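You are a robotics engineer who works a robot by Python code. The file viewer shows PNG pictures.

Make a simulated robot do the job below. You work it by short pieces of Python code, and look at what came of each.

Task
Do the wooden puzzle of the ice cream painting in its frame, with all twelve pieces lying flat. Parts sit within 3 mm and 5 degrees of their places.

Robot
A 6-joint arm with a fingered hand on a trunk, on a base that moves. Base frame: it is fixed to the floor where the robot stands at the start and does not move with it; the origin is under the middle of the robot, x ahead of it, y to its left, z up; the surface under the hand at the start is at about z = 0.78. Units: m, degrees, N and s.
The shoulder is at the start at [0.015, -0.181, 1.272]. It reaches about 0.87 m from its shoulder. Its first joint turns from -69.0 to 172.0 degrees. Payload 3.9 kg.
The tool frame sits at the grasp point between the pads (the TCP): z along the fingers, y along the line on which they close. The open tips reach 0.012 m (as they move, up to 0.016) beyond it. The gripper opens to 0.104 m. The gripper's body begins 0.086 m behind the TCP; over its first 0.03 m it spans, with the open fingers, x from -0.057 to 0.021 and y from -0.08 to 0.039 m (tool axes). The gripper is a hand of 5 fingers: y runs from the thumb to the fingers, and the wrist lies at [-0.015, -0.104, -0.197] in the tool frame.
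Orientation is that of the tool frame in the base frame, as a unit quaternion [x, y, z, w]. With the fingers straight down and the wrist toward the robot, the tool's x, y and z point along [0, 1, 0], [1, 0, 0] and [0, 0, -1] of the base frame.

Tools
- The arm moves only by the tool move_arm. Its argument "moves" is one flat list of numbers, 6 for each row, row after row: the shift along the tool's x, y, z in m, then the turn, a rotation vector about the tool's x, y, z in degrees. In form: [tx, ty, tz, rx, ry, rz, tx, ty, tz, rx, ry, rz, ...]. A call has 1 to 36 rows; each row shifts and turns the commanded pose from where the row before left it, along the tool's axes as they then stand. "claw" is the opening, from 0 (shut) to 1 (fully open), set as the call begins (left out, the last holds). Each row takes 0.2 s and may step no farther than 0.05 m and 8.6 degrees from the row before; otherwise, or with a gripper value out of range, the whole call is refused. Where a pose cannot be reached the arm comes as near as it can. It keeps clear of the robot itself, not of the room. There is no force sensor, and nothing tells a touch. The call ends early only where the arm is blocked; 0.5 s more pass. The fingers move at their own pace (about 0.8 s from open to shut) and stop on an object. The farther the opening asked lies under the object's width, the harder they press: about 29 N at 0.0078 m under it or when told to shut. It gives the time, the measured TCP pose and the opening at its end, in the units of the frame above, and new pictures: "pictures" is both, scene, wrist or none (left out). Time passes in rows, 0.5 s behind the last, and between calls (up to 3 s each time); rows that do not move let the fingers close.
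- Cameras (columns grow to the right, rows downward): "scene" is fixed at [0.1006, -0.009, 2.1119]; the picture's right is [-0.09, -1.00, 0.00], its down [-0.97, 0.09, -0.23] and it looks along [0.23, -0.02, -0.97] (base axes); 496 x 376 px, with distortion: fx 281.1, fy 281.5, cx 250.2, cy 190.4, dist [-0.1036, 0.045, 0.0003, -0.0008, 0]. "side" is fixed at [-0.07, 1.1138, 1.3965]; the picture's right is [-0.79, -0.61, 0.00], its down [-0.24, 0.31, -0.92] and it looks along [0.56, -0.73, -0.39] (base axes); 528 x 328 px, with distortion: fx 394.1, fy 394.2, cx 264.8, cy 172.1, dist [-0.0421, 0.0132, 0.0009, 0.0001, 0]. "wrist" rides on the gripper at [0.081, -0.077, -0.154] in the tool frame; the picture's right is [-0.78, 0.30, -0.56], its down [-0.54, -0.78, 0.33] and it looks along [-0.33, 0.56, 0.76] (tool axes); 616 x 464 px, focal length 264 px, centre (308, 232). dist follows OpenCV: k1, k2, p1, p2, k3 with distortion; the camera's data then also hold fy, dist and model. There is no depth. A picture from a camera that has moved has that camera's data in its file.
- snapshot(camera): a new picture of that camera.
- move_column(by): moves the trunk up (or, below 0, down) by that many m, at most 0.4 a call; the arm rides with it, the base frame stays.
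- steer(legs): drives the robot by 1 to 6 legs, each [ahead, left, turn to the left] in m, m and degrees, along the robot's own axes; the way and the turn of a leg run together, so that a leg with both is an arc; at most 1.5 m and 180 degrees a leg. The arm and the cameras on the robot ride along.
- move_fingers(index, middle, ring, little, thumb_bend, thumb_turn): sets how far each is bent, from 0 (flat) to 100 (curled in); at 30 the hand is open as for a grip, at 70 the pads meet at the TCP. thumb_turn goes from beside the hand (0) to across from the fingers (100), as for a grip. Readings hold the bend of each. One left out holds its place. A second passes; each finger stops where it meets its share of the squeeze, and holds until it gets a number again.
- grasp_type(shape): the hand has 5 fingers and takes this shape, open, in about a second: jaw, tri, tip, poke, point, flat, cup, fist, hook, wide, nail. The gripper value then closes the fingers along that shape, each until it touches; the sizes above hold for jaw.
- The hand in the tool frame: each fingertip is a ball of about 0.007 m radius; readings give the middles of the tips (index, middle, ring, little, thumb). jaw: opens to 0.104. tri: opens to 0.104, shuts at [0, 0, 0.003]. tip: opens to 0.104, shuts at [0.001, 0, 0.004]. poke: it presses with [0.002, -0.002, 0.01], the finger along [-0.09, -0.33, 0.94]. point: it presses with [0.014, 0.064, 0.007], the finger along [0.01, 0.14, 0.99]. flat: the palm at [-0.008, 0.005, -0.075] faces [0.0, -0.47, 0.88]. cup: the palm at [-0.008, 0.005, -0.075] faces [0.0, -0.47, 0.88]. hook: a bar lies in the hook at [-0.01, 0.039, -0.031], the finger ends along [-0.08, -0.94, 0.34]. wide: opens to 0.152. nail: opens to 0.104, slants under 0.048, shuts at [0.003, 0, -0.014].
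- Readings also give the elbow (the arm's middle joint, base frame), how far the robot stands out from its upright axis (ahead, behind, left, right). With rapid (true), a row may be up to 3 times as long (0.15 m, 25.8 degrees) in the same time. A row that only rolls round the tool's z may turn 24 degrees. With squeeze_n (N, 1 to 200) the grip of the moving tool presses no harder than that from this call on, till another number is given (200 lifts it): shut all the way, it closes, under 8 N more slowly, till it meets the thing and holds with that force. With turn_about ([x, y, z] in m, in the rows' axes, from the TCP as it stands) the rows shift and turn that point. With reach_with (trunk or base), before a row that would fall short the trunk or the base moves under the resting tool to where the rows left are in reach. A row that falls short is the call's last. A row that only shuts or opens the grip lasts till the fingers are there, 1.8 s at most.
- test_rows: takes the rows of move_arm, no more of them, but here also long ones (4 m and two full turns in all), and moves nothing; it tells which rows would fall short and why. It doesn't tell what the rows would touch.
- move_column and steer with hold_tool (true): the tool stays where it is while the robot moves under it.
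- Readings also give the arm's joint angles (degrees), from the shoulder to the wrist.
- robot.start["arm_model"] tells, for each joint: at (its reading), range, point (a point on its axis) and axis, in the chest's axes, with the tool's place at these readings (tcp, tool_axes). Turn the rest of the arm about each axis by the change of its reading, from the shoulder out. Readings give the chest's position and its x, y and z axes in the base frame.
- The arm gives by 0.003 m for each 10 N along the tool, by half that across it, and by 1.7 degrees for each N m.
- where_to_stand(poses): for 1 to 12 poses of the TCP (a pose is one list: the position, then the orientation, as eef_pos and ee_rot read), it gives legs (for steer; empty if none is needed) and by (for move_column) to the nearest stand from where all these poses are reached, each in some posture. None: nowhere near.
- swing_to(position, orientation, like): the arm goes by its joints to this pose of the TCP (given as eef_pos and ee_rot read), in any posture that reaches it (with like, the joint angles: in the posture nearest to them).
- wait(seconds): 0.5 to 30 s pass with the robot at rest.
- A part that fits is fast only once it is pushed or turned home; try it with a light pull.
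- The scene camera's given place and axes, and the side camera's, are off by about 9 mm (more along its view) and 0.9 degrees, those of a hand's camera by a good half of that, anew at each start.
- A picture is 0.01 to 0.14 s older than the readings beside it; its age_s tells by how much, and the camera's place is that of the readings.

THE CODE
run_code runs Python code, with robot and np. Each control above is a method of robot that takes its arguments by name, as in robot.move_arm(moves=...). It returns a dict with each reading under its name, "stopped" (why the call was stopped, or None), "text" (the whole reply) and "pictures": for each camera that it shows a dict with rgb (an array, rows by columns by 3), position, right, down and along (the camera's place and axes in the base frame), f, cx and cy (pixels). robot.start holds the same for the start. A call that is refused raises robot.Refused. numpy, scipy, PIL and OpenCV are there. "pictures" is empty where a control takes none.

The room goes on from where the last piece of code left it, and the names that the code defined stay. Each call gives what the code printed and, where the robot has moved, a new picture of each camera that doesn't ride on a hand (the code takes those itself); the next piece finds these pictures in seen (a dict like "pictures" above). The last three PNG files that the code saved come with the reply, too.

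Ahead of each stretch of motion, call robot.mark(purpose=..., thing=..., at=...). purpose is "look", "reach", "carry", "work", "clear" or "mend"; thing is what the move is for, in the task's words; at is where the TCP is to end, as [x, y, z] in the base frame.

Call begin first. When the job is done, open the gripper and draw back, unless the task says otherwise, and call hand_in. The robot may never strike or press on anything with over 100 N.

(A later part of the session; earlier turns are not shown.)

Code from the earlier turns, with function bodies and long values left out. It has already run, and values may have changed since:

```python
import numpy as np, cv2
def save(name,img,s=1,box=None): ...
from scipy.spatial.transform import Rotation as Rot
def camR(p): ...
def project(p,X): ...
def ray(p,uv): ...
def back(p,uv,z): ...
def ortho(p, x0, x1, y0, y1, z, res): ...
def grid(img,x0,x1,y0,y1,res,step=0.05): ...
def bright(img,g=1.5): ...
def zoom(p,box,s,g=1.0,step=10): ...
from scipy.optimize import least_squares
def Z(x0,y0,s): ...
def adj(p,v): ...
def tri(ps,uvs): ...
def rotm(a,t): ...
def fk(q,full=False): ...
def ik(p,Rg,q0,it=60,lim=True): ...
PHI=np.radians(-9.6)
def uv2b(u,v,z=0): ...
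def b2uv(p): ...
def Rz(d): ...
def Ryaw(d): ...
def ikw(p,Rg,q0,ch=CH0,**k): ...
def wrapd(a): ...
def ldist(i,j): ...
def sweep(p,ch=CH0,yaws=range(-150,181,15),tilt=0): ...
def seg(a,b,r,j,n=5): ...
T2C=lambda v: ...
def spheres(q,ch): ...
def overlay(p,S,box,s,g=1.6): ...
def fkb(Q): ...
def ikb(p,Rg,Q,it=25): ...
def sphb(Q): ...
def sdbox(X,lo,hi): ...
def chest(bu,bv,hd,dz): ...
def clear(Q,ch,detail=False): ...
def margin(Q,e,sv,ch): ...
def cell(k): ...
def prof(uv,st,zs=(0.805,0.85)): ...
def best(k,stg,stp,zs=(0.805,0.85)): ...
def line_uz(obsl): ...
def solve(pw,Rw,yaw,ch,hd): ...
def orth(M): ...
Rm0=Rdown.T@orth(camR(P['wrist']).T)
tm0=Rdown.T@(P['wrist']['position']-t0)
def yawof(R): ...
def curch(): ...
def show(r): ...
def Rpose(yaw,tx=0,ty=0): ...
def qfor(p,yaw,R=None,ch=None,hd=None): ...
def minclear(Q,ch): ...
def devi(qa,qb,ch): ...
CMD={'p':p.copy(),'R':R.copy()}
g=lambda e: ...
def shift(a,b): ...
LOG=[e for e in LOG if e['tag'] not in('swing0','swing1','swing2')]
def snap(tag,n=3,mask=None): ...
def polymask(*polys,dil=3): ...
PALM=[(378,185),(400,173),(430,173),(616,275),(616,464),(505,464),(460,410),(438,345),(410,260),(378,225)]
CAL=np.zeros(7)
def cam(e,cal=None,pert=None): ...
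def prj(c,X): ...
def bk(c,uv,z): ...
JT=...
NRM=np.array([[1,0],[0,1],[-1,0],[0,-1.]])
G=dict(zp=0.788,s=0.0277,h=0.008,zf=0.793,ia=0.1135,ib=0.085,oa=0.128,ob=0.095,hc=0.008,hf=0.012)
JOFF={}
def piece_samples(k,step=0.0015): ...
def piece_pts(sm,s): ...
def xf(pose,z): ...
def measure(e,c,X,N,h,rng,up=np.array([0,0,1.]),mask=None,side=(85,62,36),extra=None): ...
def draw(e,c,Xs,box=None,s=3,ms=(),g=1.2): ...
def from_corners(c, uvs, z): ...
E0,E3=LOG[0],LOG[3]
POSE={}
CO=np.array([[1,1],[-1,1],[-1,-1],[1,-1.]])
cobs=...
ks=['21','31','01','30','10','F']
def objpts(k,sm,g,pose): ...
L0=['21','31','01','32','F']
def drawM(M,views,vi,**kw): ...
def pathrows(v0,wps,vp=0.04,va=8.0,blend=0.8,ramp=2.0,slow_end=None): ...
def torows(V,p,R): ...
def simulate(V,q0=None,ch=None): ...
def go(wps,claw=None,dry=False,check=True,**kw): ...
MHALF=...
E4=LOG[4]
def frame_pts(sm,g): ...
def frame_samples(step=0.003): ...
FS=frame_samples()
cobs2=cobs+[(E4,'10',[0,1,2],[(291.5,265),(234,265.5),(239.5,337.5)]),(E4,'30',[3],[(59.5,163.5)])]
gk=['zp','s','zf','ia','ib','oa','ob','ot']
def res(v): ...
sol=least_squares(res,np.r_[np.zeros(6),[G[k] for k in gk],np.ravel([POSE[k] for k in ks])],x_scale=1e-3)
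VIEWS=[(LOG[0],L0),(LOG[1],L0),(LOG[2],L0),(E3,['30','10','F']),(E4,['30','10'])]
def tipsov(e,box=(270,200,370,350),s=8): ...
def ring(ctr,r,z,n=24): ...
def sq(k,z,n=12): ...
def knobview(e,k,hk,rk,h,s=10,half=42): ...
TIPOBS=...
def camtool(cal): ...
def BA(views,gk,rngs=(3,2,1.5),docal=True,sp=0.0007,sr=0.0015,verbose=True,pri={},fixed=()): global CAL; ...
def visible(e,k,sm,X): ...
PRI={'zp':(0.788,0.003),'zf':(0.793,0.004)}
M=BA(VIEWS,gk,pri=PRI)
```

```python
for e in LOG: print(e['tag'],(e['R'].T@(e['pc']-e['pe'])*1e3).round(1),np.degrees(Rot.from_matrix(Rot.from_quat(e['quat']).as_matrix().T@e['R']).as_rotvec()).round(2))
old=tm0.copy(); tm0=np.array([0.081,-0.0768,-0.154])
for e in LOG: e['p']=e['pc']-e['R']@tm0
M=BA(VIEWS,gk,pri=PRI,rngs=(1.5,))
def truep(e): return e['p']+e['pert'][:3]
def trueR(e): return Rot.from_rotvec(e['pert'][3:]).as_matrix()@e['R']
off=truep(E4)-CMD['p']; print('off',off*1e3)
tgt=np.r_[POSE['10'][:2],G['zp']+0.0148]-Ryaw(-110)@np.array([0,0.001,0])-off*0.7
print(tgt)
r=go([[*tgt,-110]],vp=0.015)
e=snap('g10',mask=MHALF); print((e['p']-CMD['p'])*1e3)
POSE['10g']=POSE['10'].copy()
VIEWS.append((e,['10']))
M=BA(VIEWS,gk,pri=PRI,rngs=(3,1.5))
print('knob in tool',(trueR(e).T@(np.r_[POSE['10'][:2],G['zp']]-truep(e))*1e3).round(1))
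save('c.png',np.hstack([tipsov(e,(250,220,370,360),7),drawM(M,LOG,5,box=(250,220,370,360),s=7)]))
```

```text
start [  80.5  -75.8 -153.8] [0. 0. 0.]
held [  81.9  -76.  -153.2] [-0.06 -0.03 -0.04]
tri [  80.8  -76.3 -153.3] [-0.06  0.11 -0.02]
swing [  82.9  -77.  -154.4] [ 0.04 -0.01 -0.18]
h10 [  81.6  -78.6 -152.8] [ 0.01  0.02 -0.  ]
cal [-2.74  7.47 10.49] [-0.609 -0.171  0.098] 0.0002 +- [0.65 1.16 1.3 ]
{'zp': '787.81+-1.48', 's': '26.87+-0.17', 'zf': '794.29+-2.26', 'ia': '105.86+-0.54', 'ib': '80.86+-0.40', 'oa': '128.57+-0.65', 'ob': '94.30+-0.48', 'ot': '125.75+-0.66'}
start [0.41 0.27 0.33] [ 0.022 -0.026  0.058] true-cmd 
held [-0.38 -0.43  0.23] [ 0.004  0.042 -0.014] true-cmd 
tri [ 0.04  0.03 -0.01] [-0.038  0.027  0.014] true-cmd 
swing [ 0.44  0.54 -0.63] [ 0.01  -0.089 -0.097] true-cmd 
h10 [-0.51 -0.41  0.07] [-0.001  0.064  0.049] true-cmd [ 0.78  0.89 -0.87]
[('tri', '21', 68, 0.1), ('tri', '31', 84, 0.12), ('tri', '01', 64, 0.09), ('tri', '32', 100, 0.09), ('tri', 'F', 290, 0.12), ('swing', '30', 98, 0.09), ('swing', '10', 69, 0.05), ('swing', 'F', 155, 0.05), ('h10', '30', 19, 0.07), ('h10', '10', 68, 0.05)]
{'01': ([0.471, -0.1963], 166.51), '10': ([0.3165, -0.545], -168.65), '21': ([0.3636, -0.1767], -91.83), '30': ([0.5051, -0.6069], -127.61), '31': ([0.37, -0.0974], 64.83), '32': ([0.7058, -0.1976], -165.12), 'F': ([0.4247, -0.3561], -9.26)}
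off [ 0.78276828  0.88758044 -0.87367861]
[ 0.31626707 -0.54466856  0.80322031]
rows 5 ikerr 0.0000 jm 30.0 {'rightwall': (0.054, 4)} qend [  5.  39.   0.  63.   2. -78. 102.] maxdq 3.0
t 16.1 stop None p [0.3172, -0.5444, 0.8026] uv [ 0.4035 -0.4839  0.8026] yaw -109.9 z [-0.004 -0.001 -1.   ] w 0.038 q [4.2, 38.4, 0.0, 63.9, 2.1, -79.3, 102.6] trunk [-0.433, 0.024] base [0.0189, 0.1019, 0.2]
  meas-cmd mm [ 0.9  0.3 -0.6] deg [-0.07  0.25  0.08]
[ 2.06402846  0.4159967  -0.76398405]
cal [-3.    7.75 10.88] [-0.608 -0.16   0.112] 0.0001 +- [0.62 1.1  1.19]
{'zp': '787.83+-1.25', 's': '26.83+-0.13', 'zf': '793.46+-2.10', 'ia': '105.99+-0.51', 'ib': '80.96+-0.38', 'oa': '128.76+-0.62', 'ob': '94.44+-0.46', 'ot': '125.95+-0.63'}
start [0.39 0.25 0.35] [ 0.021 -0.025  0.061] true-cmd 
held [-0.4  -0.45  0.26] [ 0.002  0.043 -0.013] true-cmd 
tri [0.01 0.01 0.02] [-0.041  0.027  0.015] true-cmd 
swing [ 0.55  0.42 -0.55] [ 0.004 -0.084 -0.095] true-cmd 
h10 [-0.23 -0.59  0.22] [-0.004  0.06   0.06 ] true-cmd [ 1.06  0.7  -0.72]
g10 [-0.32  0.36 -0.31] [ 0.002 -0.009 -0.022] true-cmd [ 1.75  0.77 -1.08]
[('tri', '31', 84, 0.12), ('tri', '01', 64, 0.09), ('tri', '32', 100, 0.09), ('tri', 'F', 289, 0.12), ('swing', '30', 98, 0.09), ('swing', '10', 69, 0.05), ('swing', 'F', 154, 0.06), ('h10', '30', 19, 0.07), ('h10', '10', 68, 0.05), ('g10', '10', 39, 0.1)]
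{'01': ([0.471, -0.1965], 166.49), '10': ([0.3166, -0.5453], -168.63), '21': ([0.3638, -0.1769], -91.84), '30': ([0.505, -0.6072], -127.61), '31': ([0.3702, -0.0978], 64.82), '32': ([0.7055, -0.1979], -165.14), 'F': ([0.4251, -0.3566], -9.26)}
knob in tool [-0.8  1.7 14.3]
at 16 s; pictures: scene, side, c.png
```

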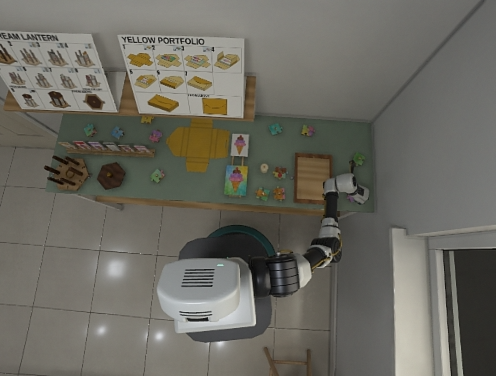

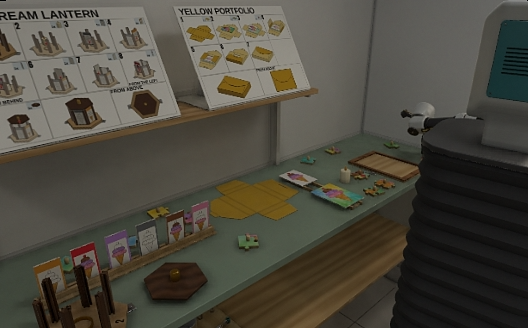

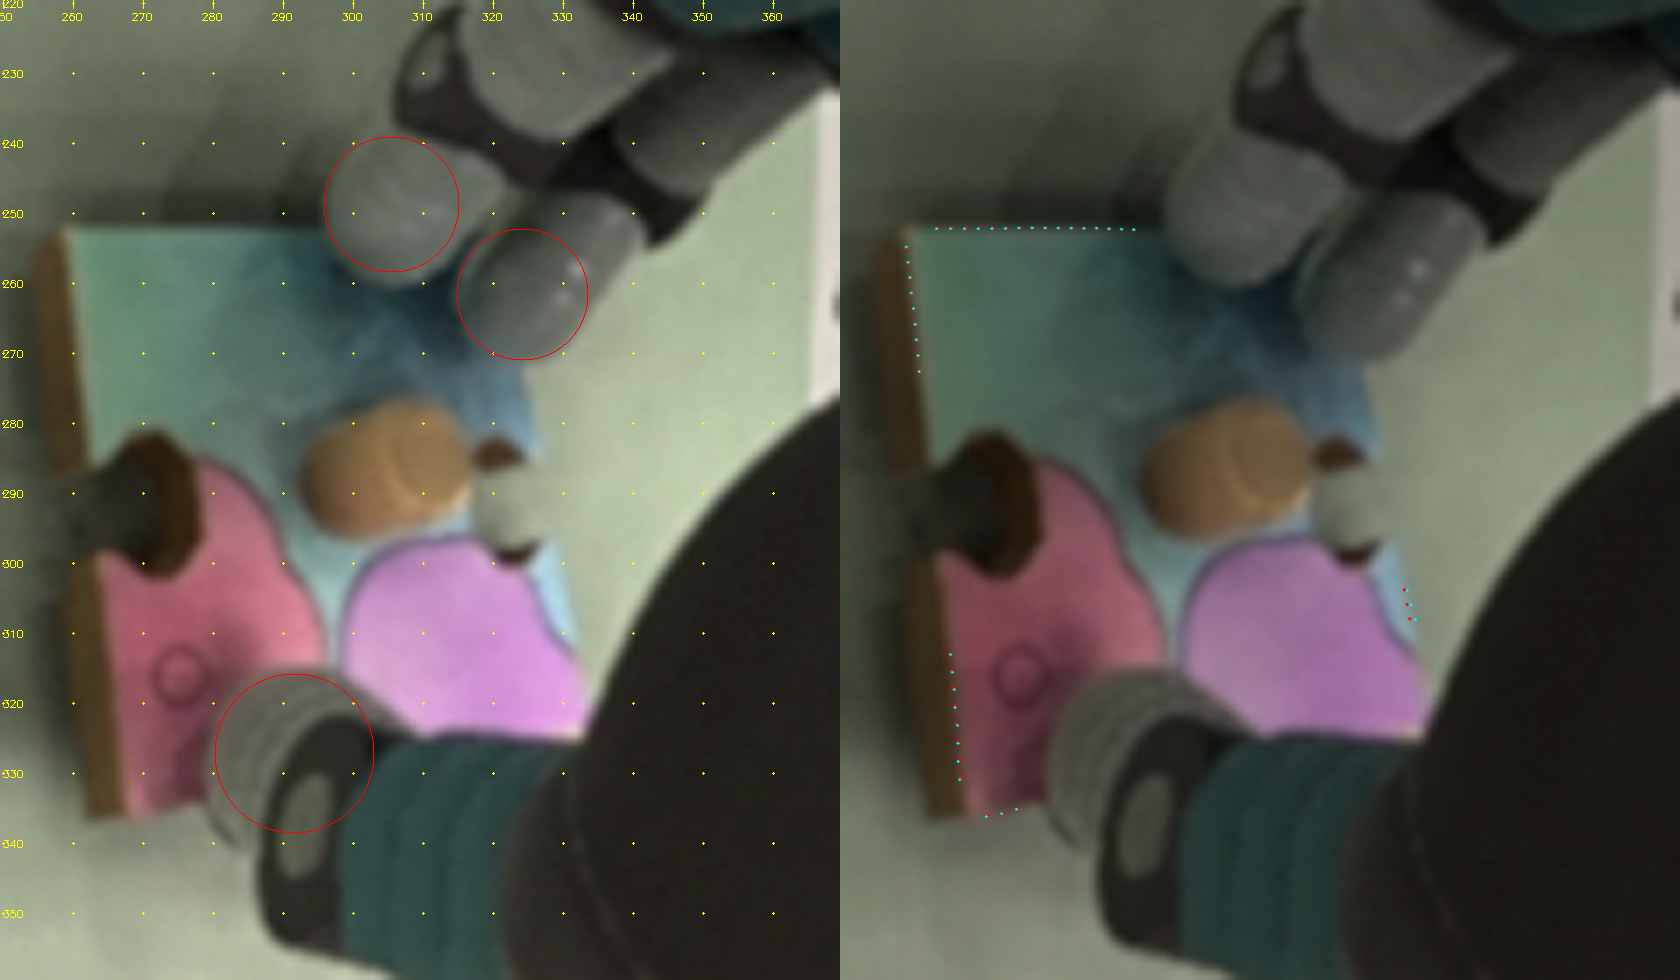

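```python
r=show(robot.move_arm(moves=[0,0,0,0,0,0],claw=0.0,squeeze_n=12)); print(r['fingertips'],r['bend'])
e=snap('c10',mask=MHALF); print((e['p']-CMD['p'])*1e3)
save('c.png',np.hstack([tipsov(e,(250,220,370,360),7),draw(e,cam(e,pert=LOG[5]['pert']+np.r_[LOG[5]['p']-e['p'],0,0,0]),[sq('10',G['zp'],30)],box=(250,220,370,360),s=7,g=1.6)]))
```

```text
t 18.2 stop None p [0.3175, -0.5446, 0.8024] uv [ 0.4039 -0.484   0.8024] yaw -109.9 z [-0.002 -0.002 -1.   ] w 0.0047 q [4.3, 38.3, 0.0, 63.7, 2.0, -79.1, 102.6] trunk [-0.433, 0.024] base [0.0189, 0.1019, 0.2]
[[0.0085, 0.0055, 0.0035], [-0.0089, 0.0068, 0.0035], [-0.0248, -0.0072, -0.0608], [-0.0356, -0.0071, -0.0675], [0.001, -0.0104, 0.0026]] [70.0, 70.0, 99.0, 100.0, 66.0, 100.0]
[ 2.31329523  0.15025477 -1.04811048]
at 18 s; pictures: scene, side, c.png
```

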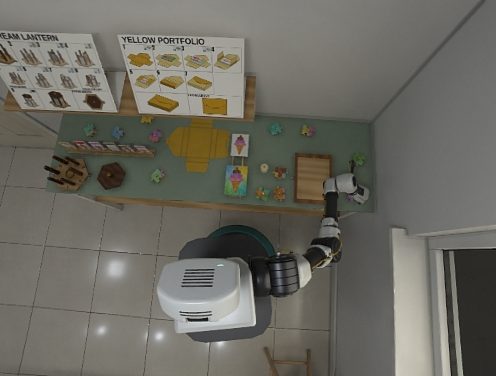

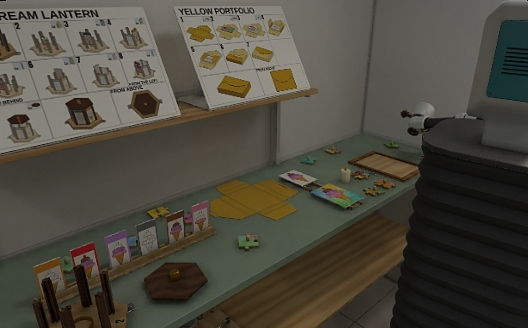

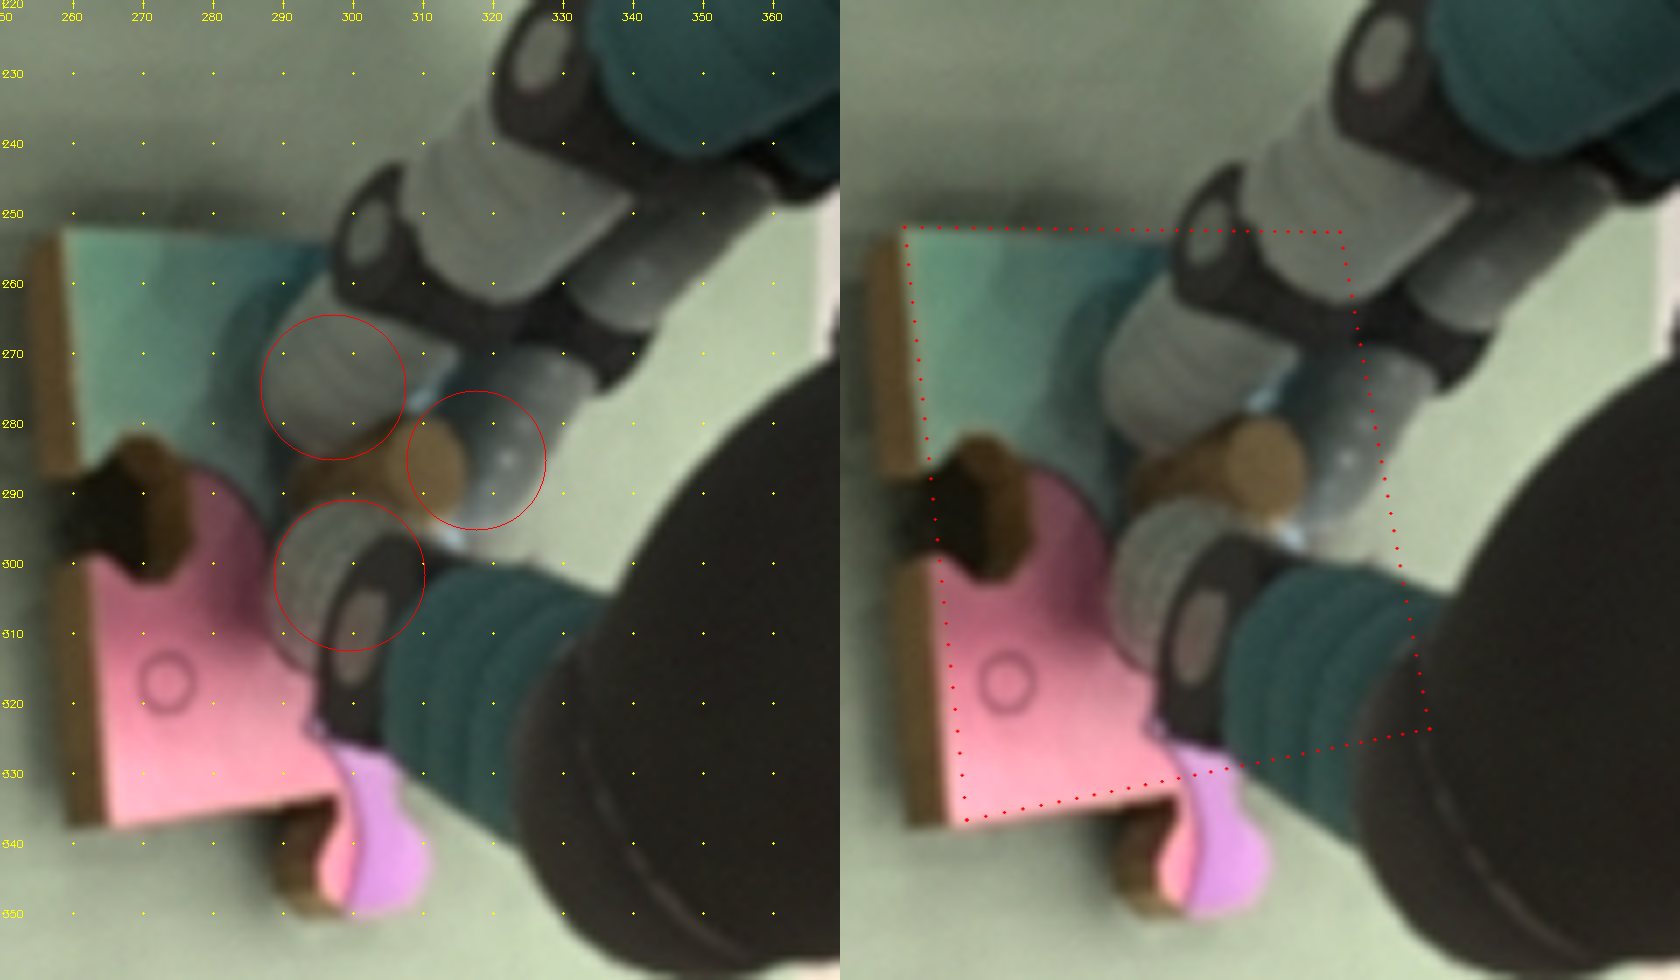

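```python
MSHUT=polymask(PALM,[(390,176),(345,200),(322,220),(318,234),(306,242),(299,245),(296,260),(287,272),(288,290),(310,298),(322,297),(334,277),(344,268),(362,249),(378,244),(400,250)],
  [(288,288),(287,305),(293,316),(295,326),(304,328),(325,343),(345,360),(372,362),(440,348),(410,255),(370,268),(350,286),(337,304),(312,296)],dil=3)
LOG[-1]['mask']=MSHUT
UPT=np.array([[0,1,0],[1,0,0],[0,0,-1.]]).T   # level frame (x=tool y, y=tool x, z=up) -> tool
def hR(h): return UPT@Rot.from_rotvec([h[4],h[5],0]).as_matrix()@Rz(np.degrees(h[3]))
def heldpts(k,sm,h):
    X,N=piece_pts(sm,G['s']); R=hR(h); return X@R.T+h[:3],N@R.T,R[:,2]
def fithand(e,k,h0,rngs=(4,2.5,1.5),st=np.radians(2.5),sz=0.002,hp=None,verbose=True):
    c=camtool(CAL); h=h0.copy(); hp=h0 if hp is None else hp; sm=piece_samples(k,0.001)
    for rng in rngs:
        X,N,up=heldpts(k,sm,h); m=measure(e,c,X,N,G['h'],rng,up=up); s2=sm[m['ok']]
        def rr(v):
            x=((prj(c,heldpts(k,s2,v)[0])-m['u'])*m['n']).sum(1)*m['wt']*0.6
            return np.r_[np.sign(x)*np.sqrt(np.log1p(x*x)),(v[2]-hp[2])/sz,(v[4:]-hp[4:])/st,(v[:2]-hp[:2])/0.01,(v[3]-hp[3])/0.3]
        sol=least_squares(rr,h,x_scale=[1e-3]*3+[0.02]*3); h=sol.x
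    sd=np.sqrt(np.diag(np.linalg.pinv(sol.jac.T@sol.jac))); d=((prj(c,heldpts(k,s2,h)[0])-m['u'])*m['n']).sum(1)
    if verbose: print('inhand',(h[:3]*1e3).round(2),np.degrees(h[3:]).round(2),'+-',(sd[:3]*1e3).round(2),np.degrees(sd[3:]).round(2),'n',np.bincount(s2[:,0].astype(int),minlength=4),'med',np.median(np.abs(d)).round(2))
    e['h']=h; e['hk']=k; e['hm']=m; e['hs']=s2
    return h
def h_from_world(e,k):
    return np.r_[trueR(e).T@(np.r_[POSE[k][:2],G['zp']]-truep(e)),POSE[k][2]-np.radians(yawof(trueR(e))),0,0]
def drawhand(e,s=7,box=(235,220,365,370)):
    return draw(e,camtool(CAL),[heldpts(e['hk'],piece_samples(e['hk']),e['h'])[0]],box,s,[e['hm']],1.5)
h0=h_from_world(LOG[5],'10'); print(h0[:3]*1e3,np.degrees(h0[3]))
H=fithand(LOG[-1],'10',h0,st=np.radians(0.3),sz=0.0003)
H=fithand(LOG[-1],'10',H)
PITCH=0.054
def slot(k):
    R,t=xf(POSE['F'],G['zf']); return R@np.array([(1.5-int(k[0]))*PITCH,(1-int(k[1]))*PITCH,0])+t
def tool_for(h,ctr,yaw_piece_deg,near_yaw):
    y=near_yaw+wrapd(yaw_piece_deg-np.degrees(h[3])-near_yaw); return np.r_[ctr-Ryaw(y)@h[:3],y]
t=tool_for(H,slot('10')+[0,0,0.021],np.degrees(POSE['F'][2]),50); print(t)
robot.mark(purpose='carry',thing='left edge puzzle piece (blue, purple, pink)',at=[float(x) for x in (t[:3]-[0,0,0.02]).round(3)])
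up=CMD['v'][:4]+[0,0,0.035,0]
r=go([up,t+[0,0,0.01,0],t],blend=0.9)
e=snap('p10a',mask=MSHUT); H=fithand(e,'10',H)
save('b.png',np.hstack([drawhand(LOG[-2]),drawhand(e)]))
save('c.png',draw(e,cam(e),[objpts('F',FS,G,POSE['F'])[0]],(0,0,616,464),3))
```

```text
[-0.8180416   1.7219739  14.32721097] -58.758871469601125
inhand [-0.38  0.23 14.  ] [-60.22   0.13   0.23] +- [0.1  0.1  0.22] [0.18 0.28 0.28] n [ 0 26 25 13] med 0.14
inhand [ 0.25 -0.46 12.77] [-61.14   0.2    2.7 ] +- [0.17 0.22 0.92] [0.45 1.65 0.55] n [ 0 27 25 13] med 0.06
[ 0.46089425 -0.30743505  0.82723411 51.87699078]
rows 24 ikerr 0.0000 jm 32.1 {'rightwall': (0.054, 0)} qend [ 14.  37.   0.  74.  69. -74. -66.] maxdq 12.0
t 24.2 stop None p [0.4616, -0.3072, 0.8285] uv [ 0.5064 -0.2259  0.8285] yaw 51.8 z [ 0.003  0.003 -1.   ] w 0.0046 q [13.4, 36.7, 0.0, 75.4, 68.6, -73.7, -65.0] trunk [-0.433, 0.024] base [0.0189, 0.1019, 0.2]
  meas-cmd mm [0.7 0.2 1.3] deg [ 0.18 -0.18 -0.05]
inhand [ 0.38 -0.71 12.26] [-60.57  -0.83   3.79] +- [0.25 0.23 0.98] [0.47 1.66 0.66] n [ 0 27 25 13] med 0.07
at 24 s; pictures: scene, side, b.png, c.png
```

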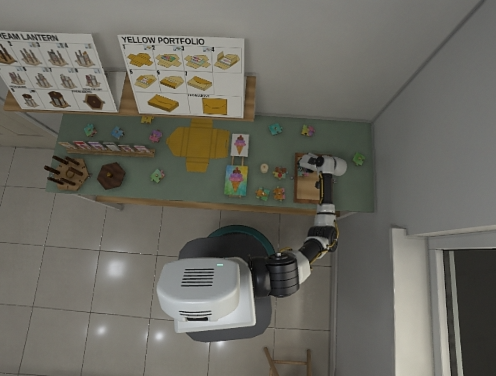

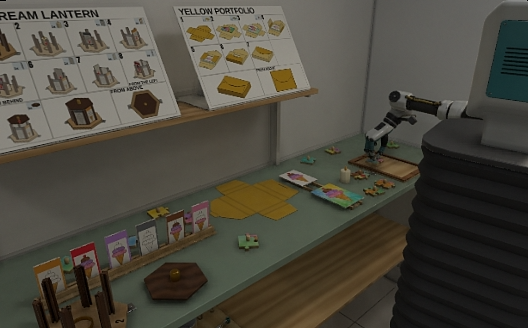

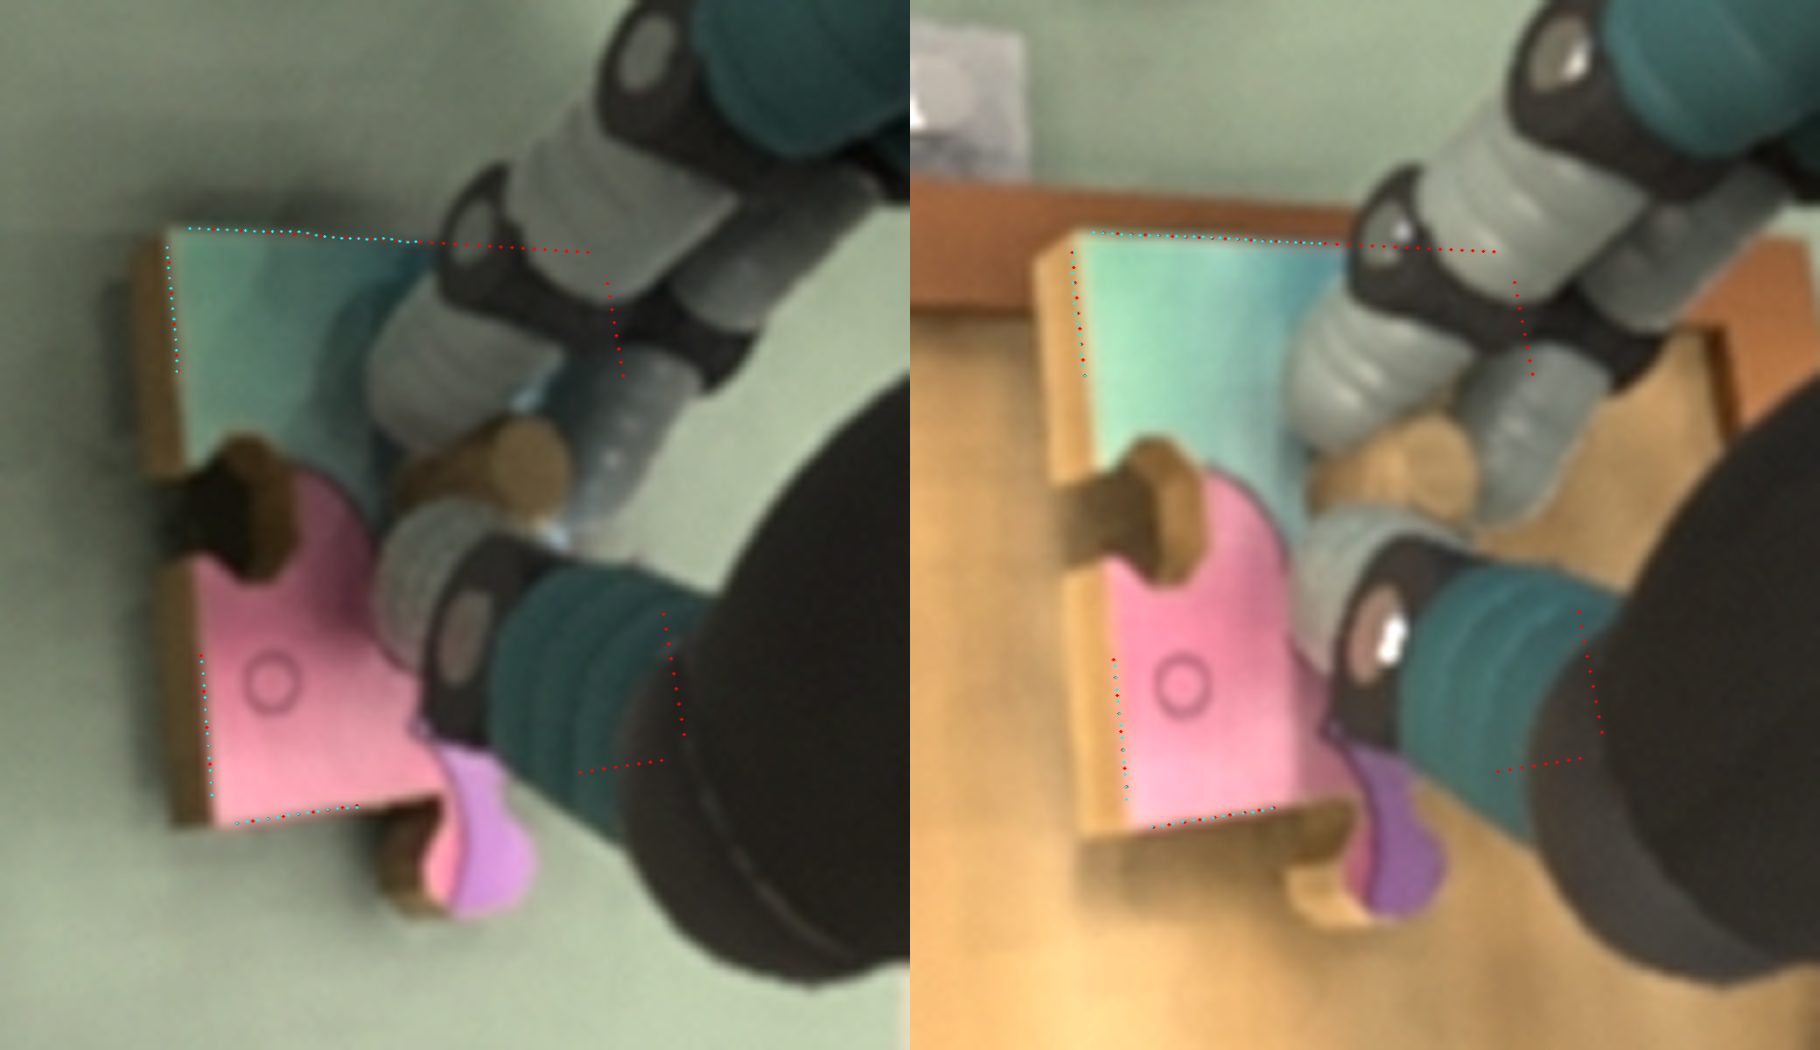

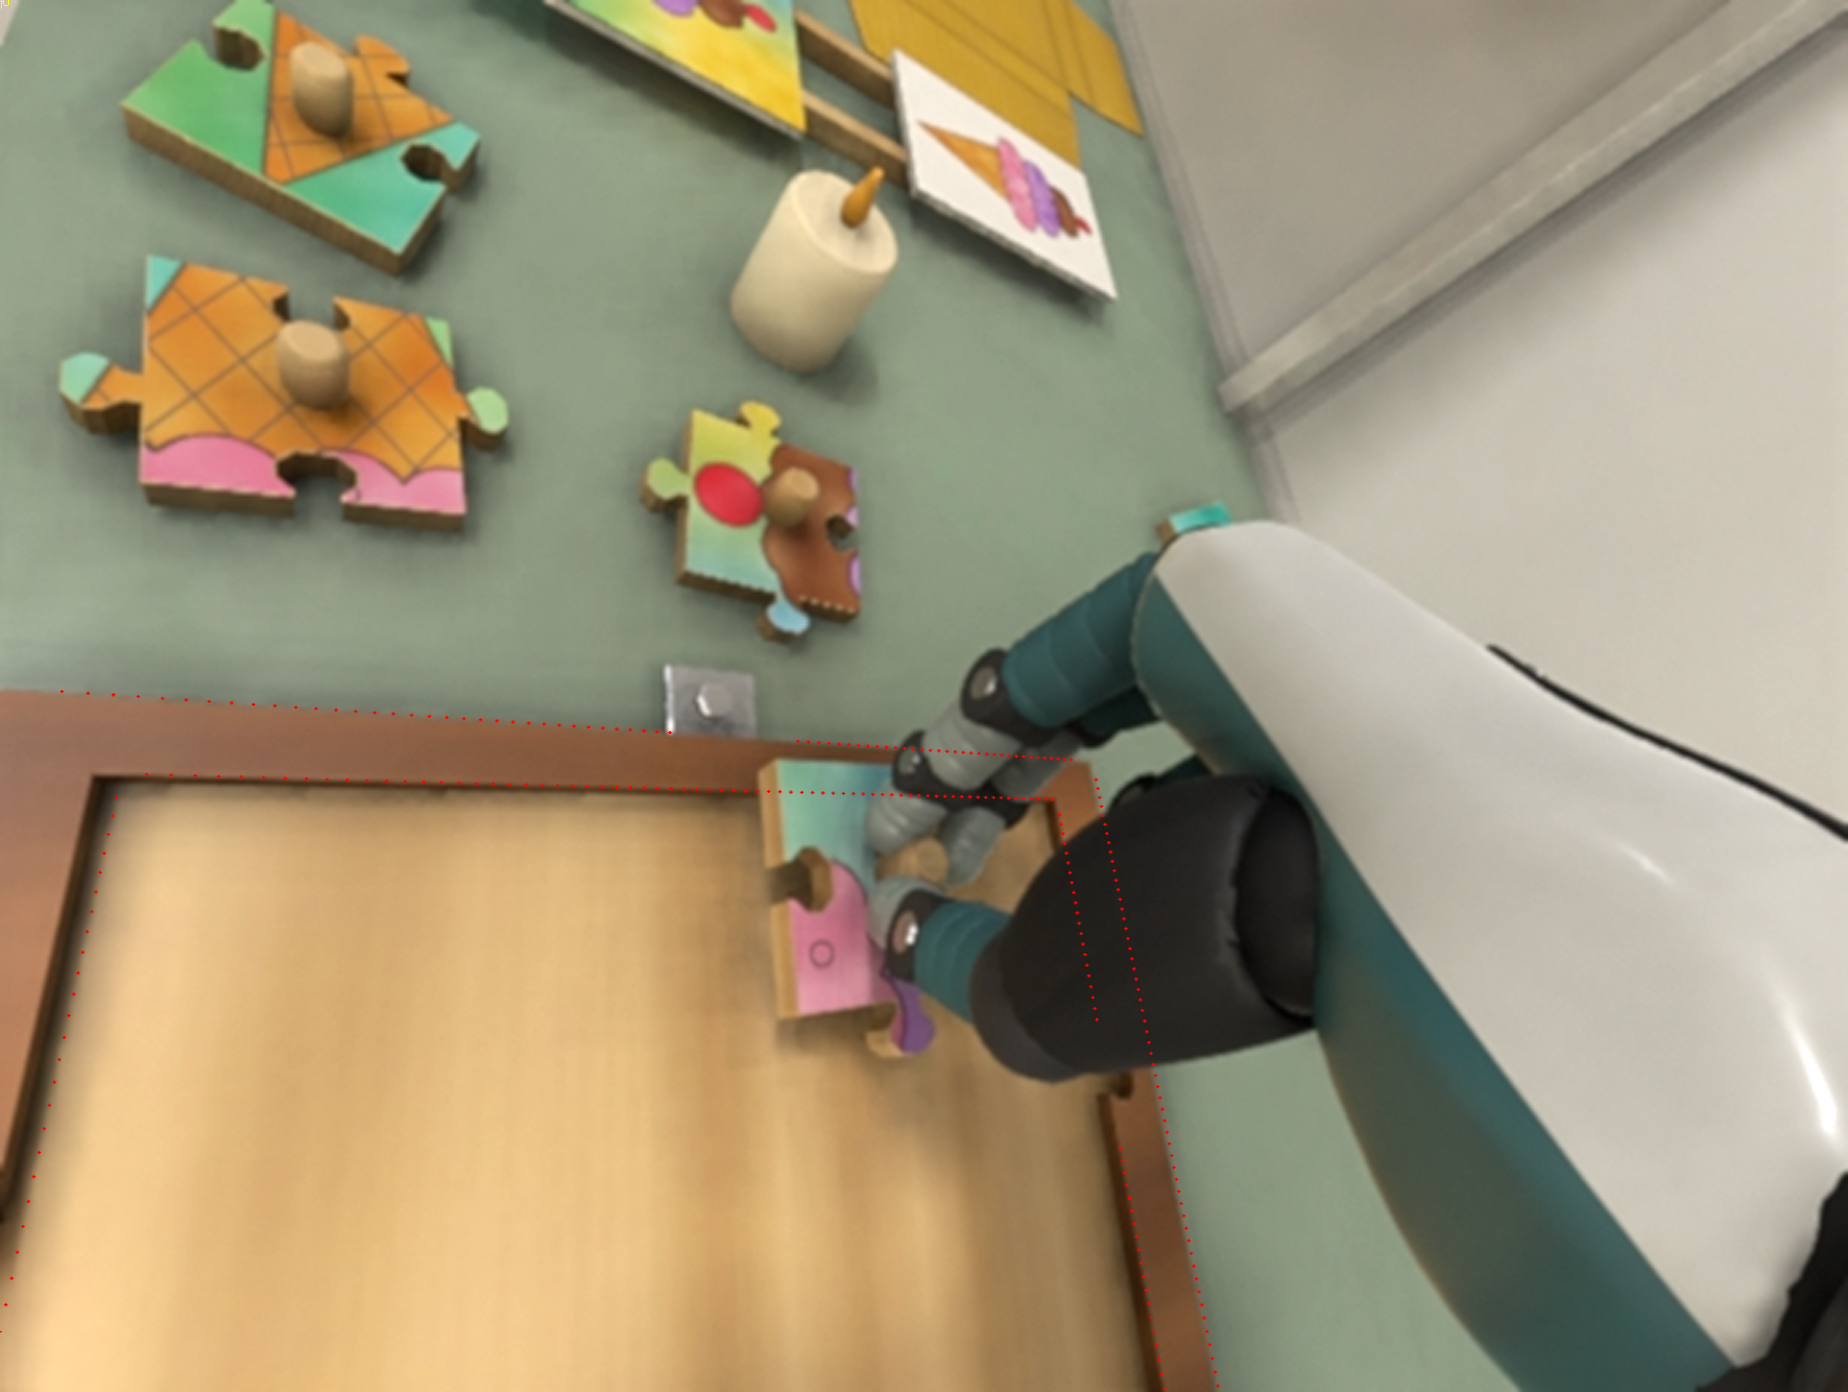

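```python
def outline(k,s=None,grow=0):
    s=G['s'] if s is None else s; pts=[]
    for i in range(4):
        N=NRM[i];T=np.array([-N[1],N[0]]); pts.append(N*s-T*s)
        if JT[k][i]>0:
            o=JOFF.get((k,i),0); w=0.007 if (k,i) in JOFF else 0.012
            pts+=[N*s+T*(o-w),N*(s+0.012)+T*(o-w),N*(s+0.012)+T*(o+w),N*s+T*(o+w)]
    return np.c_[np.array(pts),np.zeros(len(pts))]
def prism_mask(c,Xtop,up,h,dil=3):
    a=prj(c,Xtop);b=prj(c,Xtop-up*h); polys=[a,b]+[np.array([a[i-1],a[i],b[i],b[i-1]]) for i in range(len(a))]
    return polymask(*[np.clip(p,-3000,3000).round() for p in polys],dil=dil)
def heldmask(e):
    h=e['h'];R=hR(h); return prism_mask(camtool(CAL),outline(e['hk'])@R.T+h[:3],R[:,2],G['h'],4)
E7=LOG[-1]; E7['maskF']=E7['mask']|heldmask(E7)
POSE['F'][:2]-=0.0018*np.array([np.cos(PHI),np.sin(PHI)]); G['ia']+=0.0018;G['oa']-=0.0018;G['ot']+=0.0018
def visible(e,k,sm,X):
    if k=='F' and e['tag'] in('start','held','tri'): return ~((sm[:,0]==2)&(sm[:,2]==0))
    return None
VIEWS=[v for v in VIEWS if v[0]['tag']!='held']+[(E7,['F','21','31','01'])]
M=BA(VIEWS,gk,pri=PRI,rngs=(4,2.5,1.5))
save('a.png',drawM(M,[v[0] for v in VIEWS],len(VIEWS)-1,box=(0,0,430,464),s=3))
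def rect(e,k,z=None,half=0.042,res=0.0001,c=None,Rt=None):
    R,t=xf(POSE[k],G['zp'] if z is None else z) if Rt is None else Rt; xs=np.arange(half,-half,-res); A_,B_=np.meshgrid(xs,xs,indexing='ij')
    u=prj(cam(e) if c is None else c,np.stack([A_,B_,0*A_],-1)@R.T+t).astype(np.float32)
    im=bright(cv2.remap(e['im'],u[...,0],u[...,1],cv2.INTER_CUBIC),1.2)
    for d in np.arange(-0.04,0.0401,0.005):
        for d2 in np.arange(-0.04,0.0401,0.005): cv2.circle(im,(int(round((half-d)/res)),int(round((half-d2)/res))),2 if abs(d)<1e-6 or abs(d2)<1e-6 else 1,(255,255,255),-1)
    return im
save('b.png',np.hstack([rect(E0,'21'),rect(E7,'21')])); save('c.png',np.hstack([rect(E0,'31'),rect(E0,'01')]))
```

```text
cal [-3.13  7.58 11.16] [-0.657 -0.169  0.038] 0.0008 +- [0.5  0.56 0.88]
{'zp': '788.81+-0.99', 's': '26.69+-0.07', 'zf': '792.12+-0.99', 'ia': '107.91+-0.31', 'ib': '81.14+-0.21', 'oa': '127.49+-0.34', 'ob': '94.72+-0.24', 'ot': '127.93+-0.38'}
start [0.14 0.33 0.14] [0.029 0.009 0.043] true-cmd 
tri [-0.21  0.09 -0.19] [-0.031  0.064  0.002] true-cmd 
swing [ 0.66  0.12 -0.55] [ 0.032 -0.073 -0.076] true-cmd 
h10 [-0.27 -0.51  0.39] [-0.002  0.05   0.063] true-cmd [ 1.02  0.78 -0.55]
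g10 [-0.43  0.38 -0.02] [ 0.001 -0.01  -0.019] true-cmd [ 1.64  0.79 -0.78]
p10a [ 0.11 -0.41  0.22] [ 0.034 -0.063  0.003] true-cmd [ 1.23  2.1  -0.3 ]
[('swing', '30', 98, 0.1), ('swing', '10', 69, 0.06), ('swing', 'F', 154, 0.05), ('h10', '30', 19, 0.07), ('h10', '10', 68, 0.05), ('g10', '10', 39, 0.09), ('p10a', 'F', 142, 0.07), ('p10a', '21', 67, 0.15), ('p10a', '31', 71, 0.15), ('p10a', '01', 63, 0.16)]
{'01': ([0.4701, -0.1964], 166.49), '10': ([0.3169, -0.5451], -168.55), '21': ([0.3635, -0.1769], -91.89), '30': ([0.5043, -0.6064], -127.54), '31': ([0.3696, -0.0982], 64.93), '32': ([0.7034, -0.1975], -165.11), 'F': ([0.4238, -0.3568], -9.19)}
at 24 s; pictures: a.png, b.png, c.png
```

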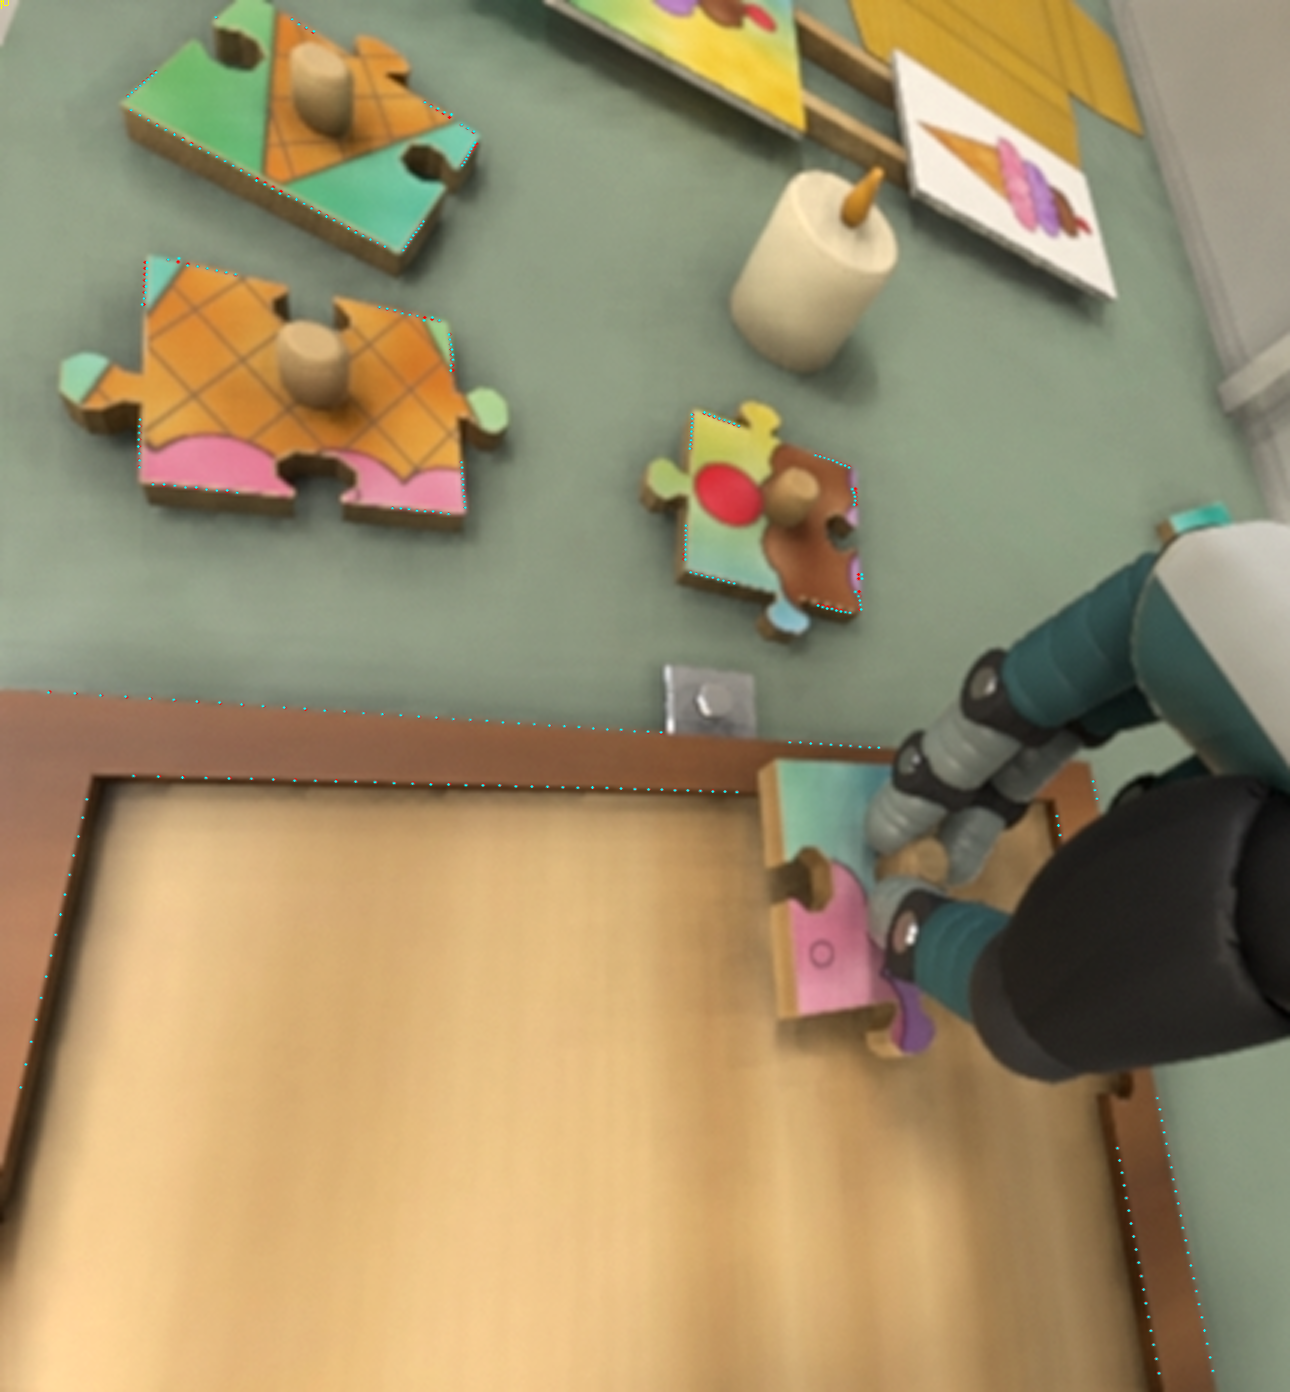

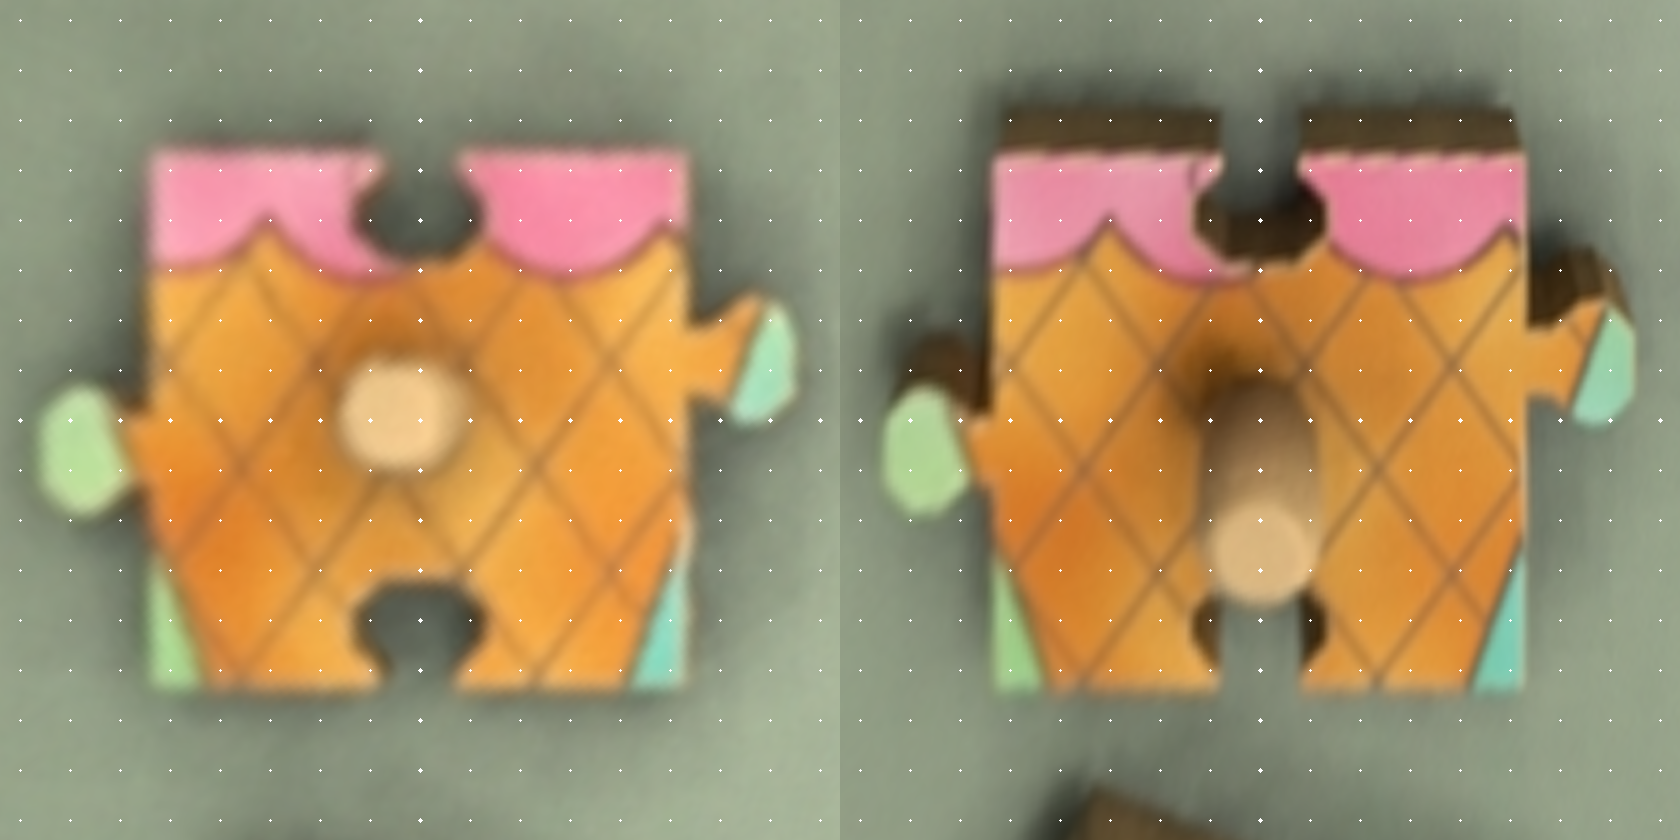

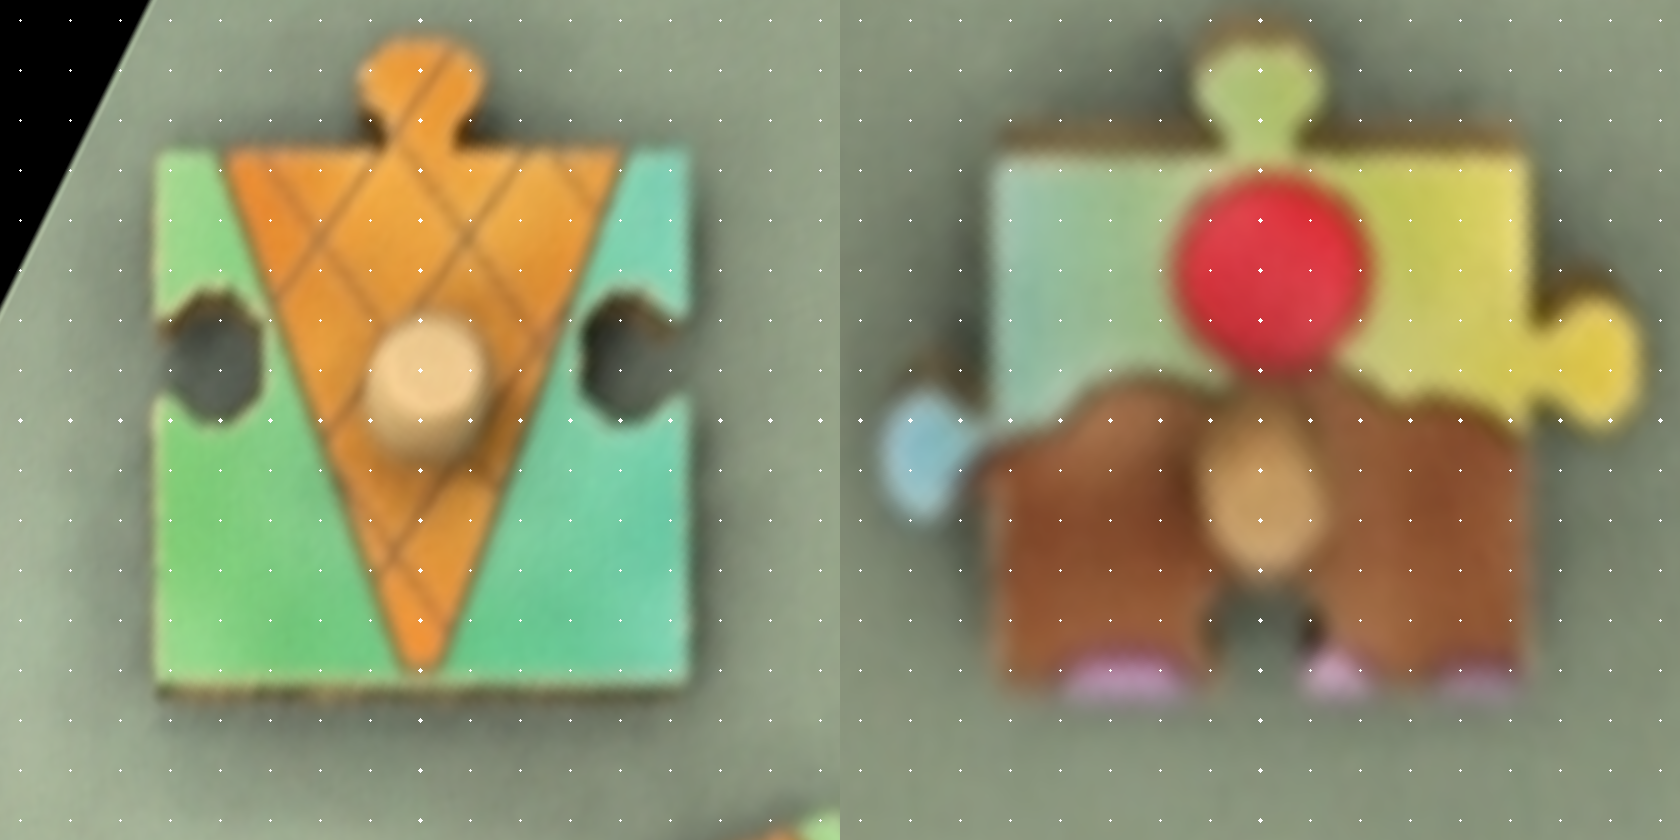

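```python
def toT(i,off): return [off,-off,-off,off][i]   # offset given along b (top/bottom) or a (left/right)
tmp={('21',0):0,('21',2):0,('21',1):-0.003,('21',3):0.006,('31',0):0,('31',1):0.006,('31',3):0.006,('01',0):0,('01',1):-0.003,('01',3):0.006}
tabs=[];socks=[]
for e,l in[(E0,['21','31','01']),(LOG[2],['21','31']),(E7,['21','31','01'])]:
    for (k,i),off in tmp.items():
        if k not in l: continue
        sg=JT[k][i];N=NRM[i];T=np.array([-N[1],N[0]]);o=toT(i,off)
        ph=np.radians(np.arange(-135,136,5.)); ex=0.0003*(sg<0)
        n=0.0065+(0.0045+ex)*np.cos(ph); t=(0.0064+ex)*np.sin(ph); nn=np.c_[np.cos(ph)/0.0045,np.sin(ph)/0.0064]; nn/=np.linalg.norm(nn,axis=1)[:,None]
        X=np.outer(G['s']+sg*n,N)+np.outer(o+t,T); NN=(np.outer(sg*nn[:,0],N)+np.outer(nn[:,1],T))*sg
        R,tt=xf(POSE[k],G['zp']); m=measure(e,cam(e),np.c_[X,0*n]@R.T+tt,np.c_[NN,0*n]@R.T,G['h'],1.5)
        Y=(bk(cam(e),m['u'],G['zp'])-tt)@R; loc=np.c_[(Y[:,:2]@N-G['s'])*sg,Y[:,:2]@T-o,m['wt']]
        (tabs if sg>0 else socks).append(loc)
im=np.full((800,1600,3),255,np.uint8)
rs=np.random.RandomState(0)
for x0,L in[(400,tabs),(1200,socks)]:
    for gx in range(-7,8):
        for gy in range(0,14): cv2.circle(im,(x0+gx*50,750-gy*50),2 if gx==0 or gy%5==0 else 1,(0,0,0),-1)
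    for loc in L:
        col=tuple(int(c) for c in rs.randint(0,220,3))
        for n,t,w in loc:
            if w>2: cv2.circle(im,(int(x0+t*5e4),int(750-n*5e4)),3,col,-1)
save('a.png',im)
```

```text
at 24 s; pictures: a.png
```

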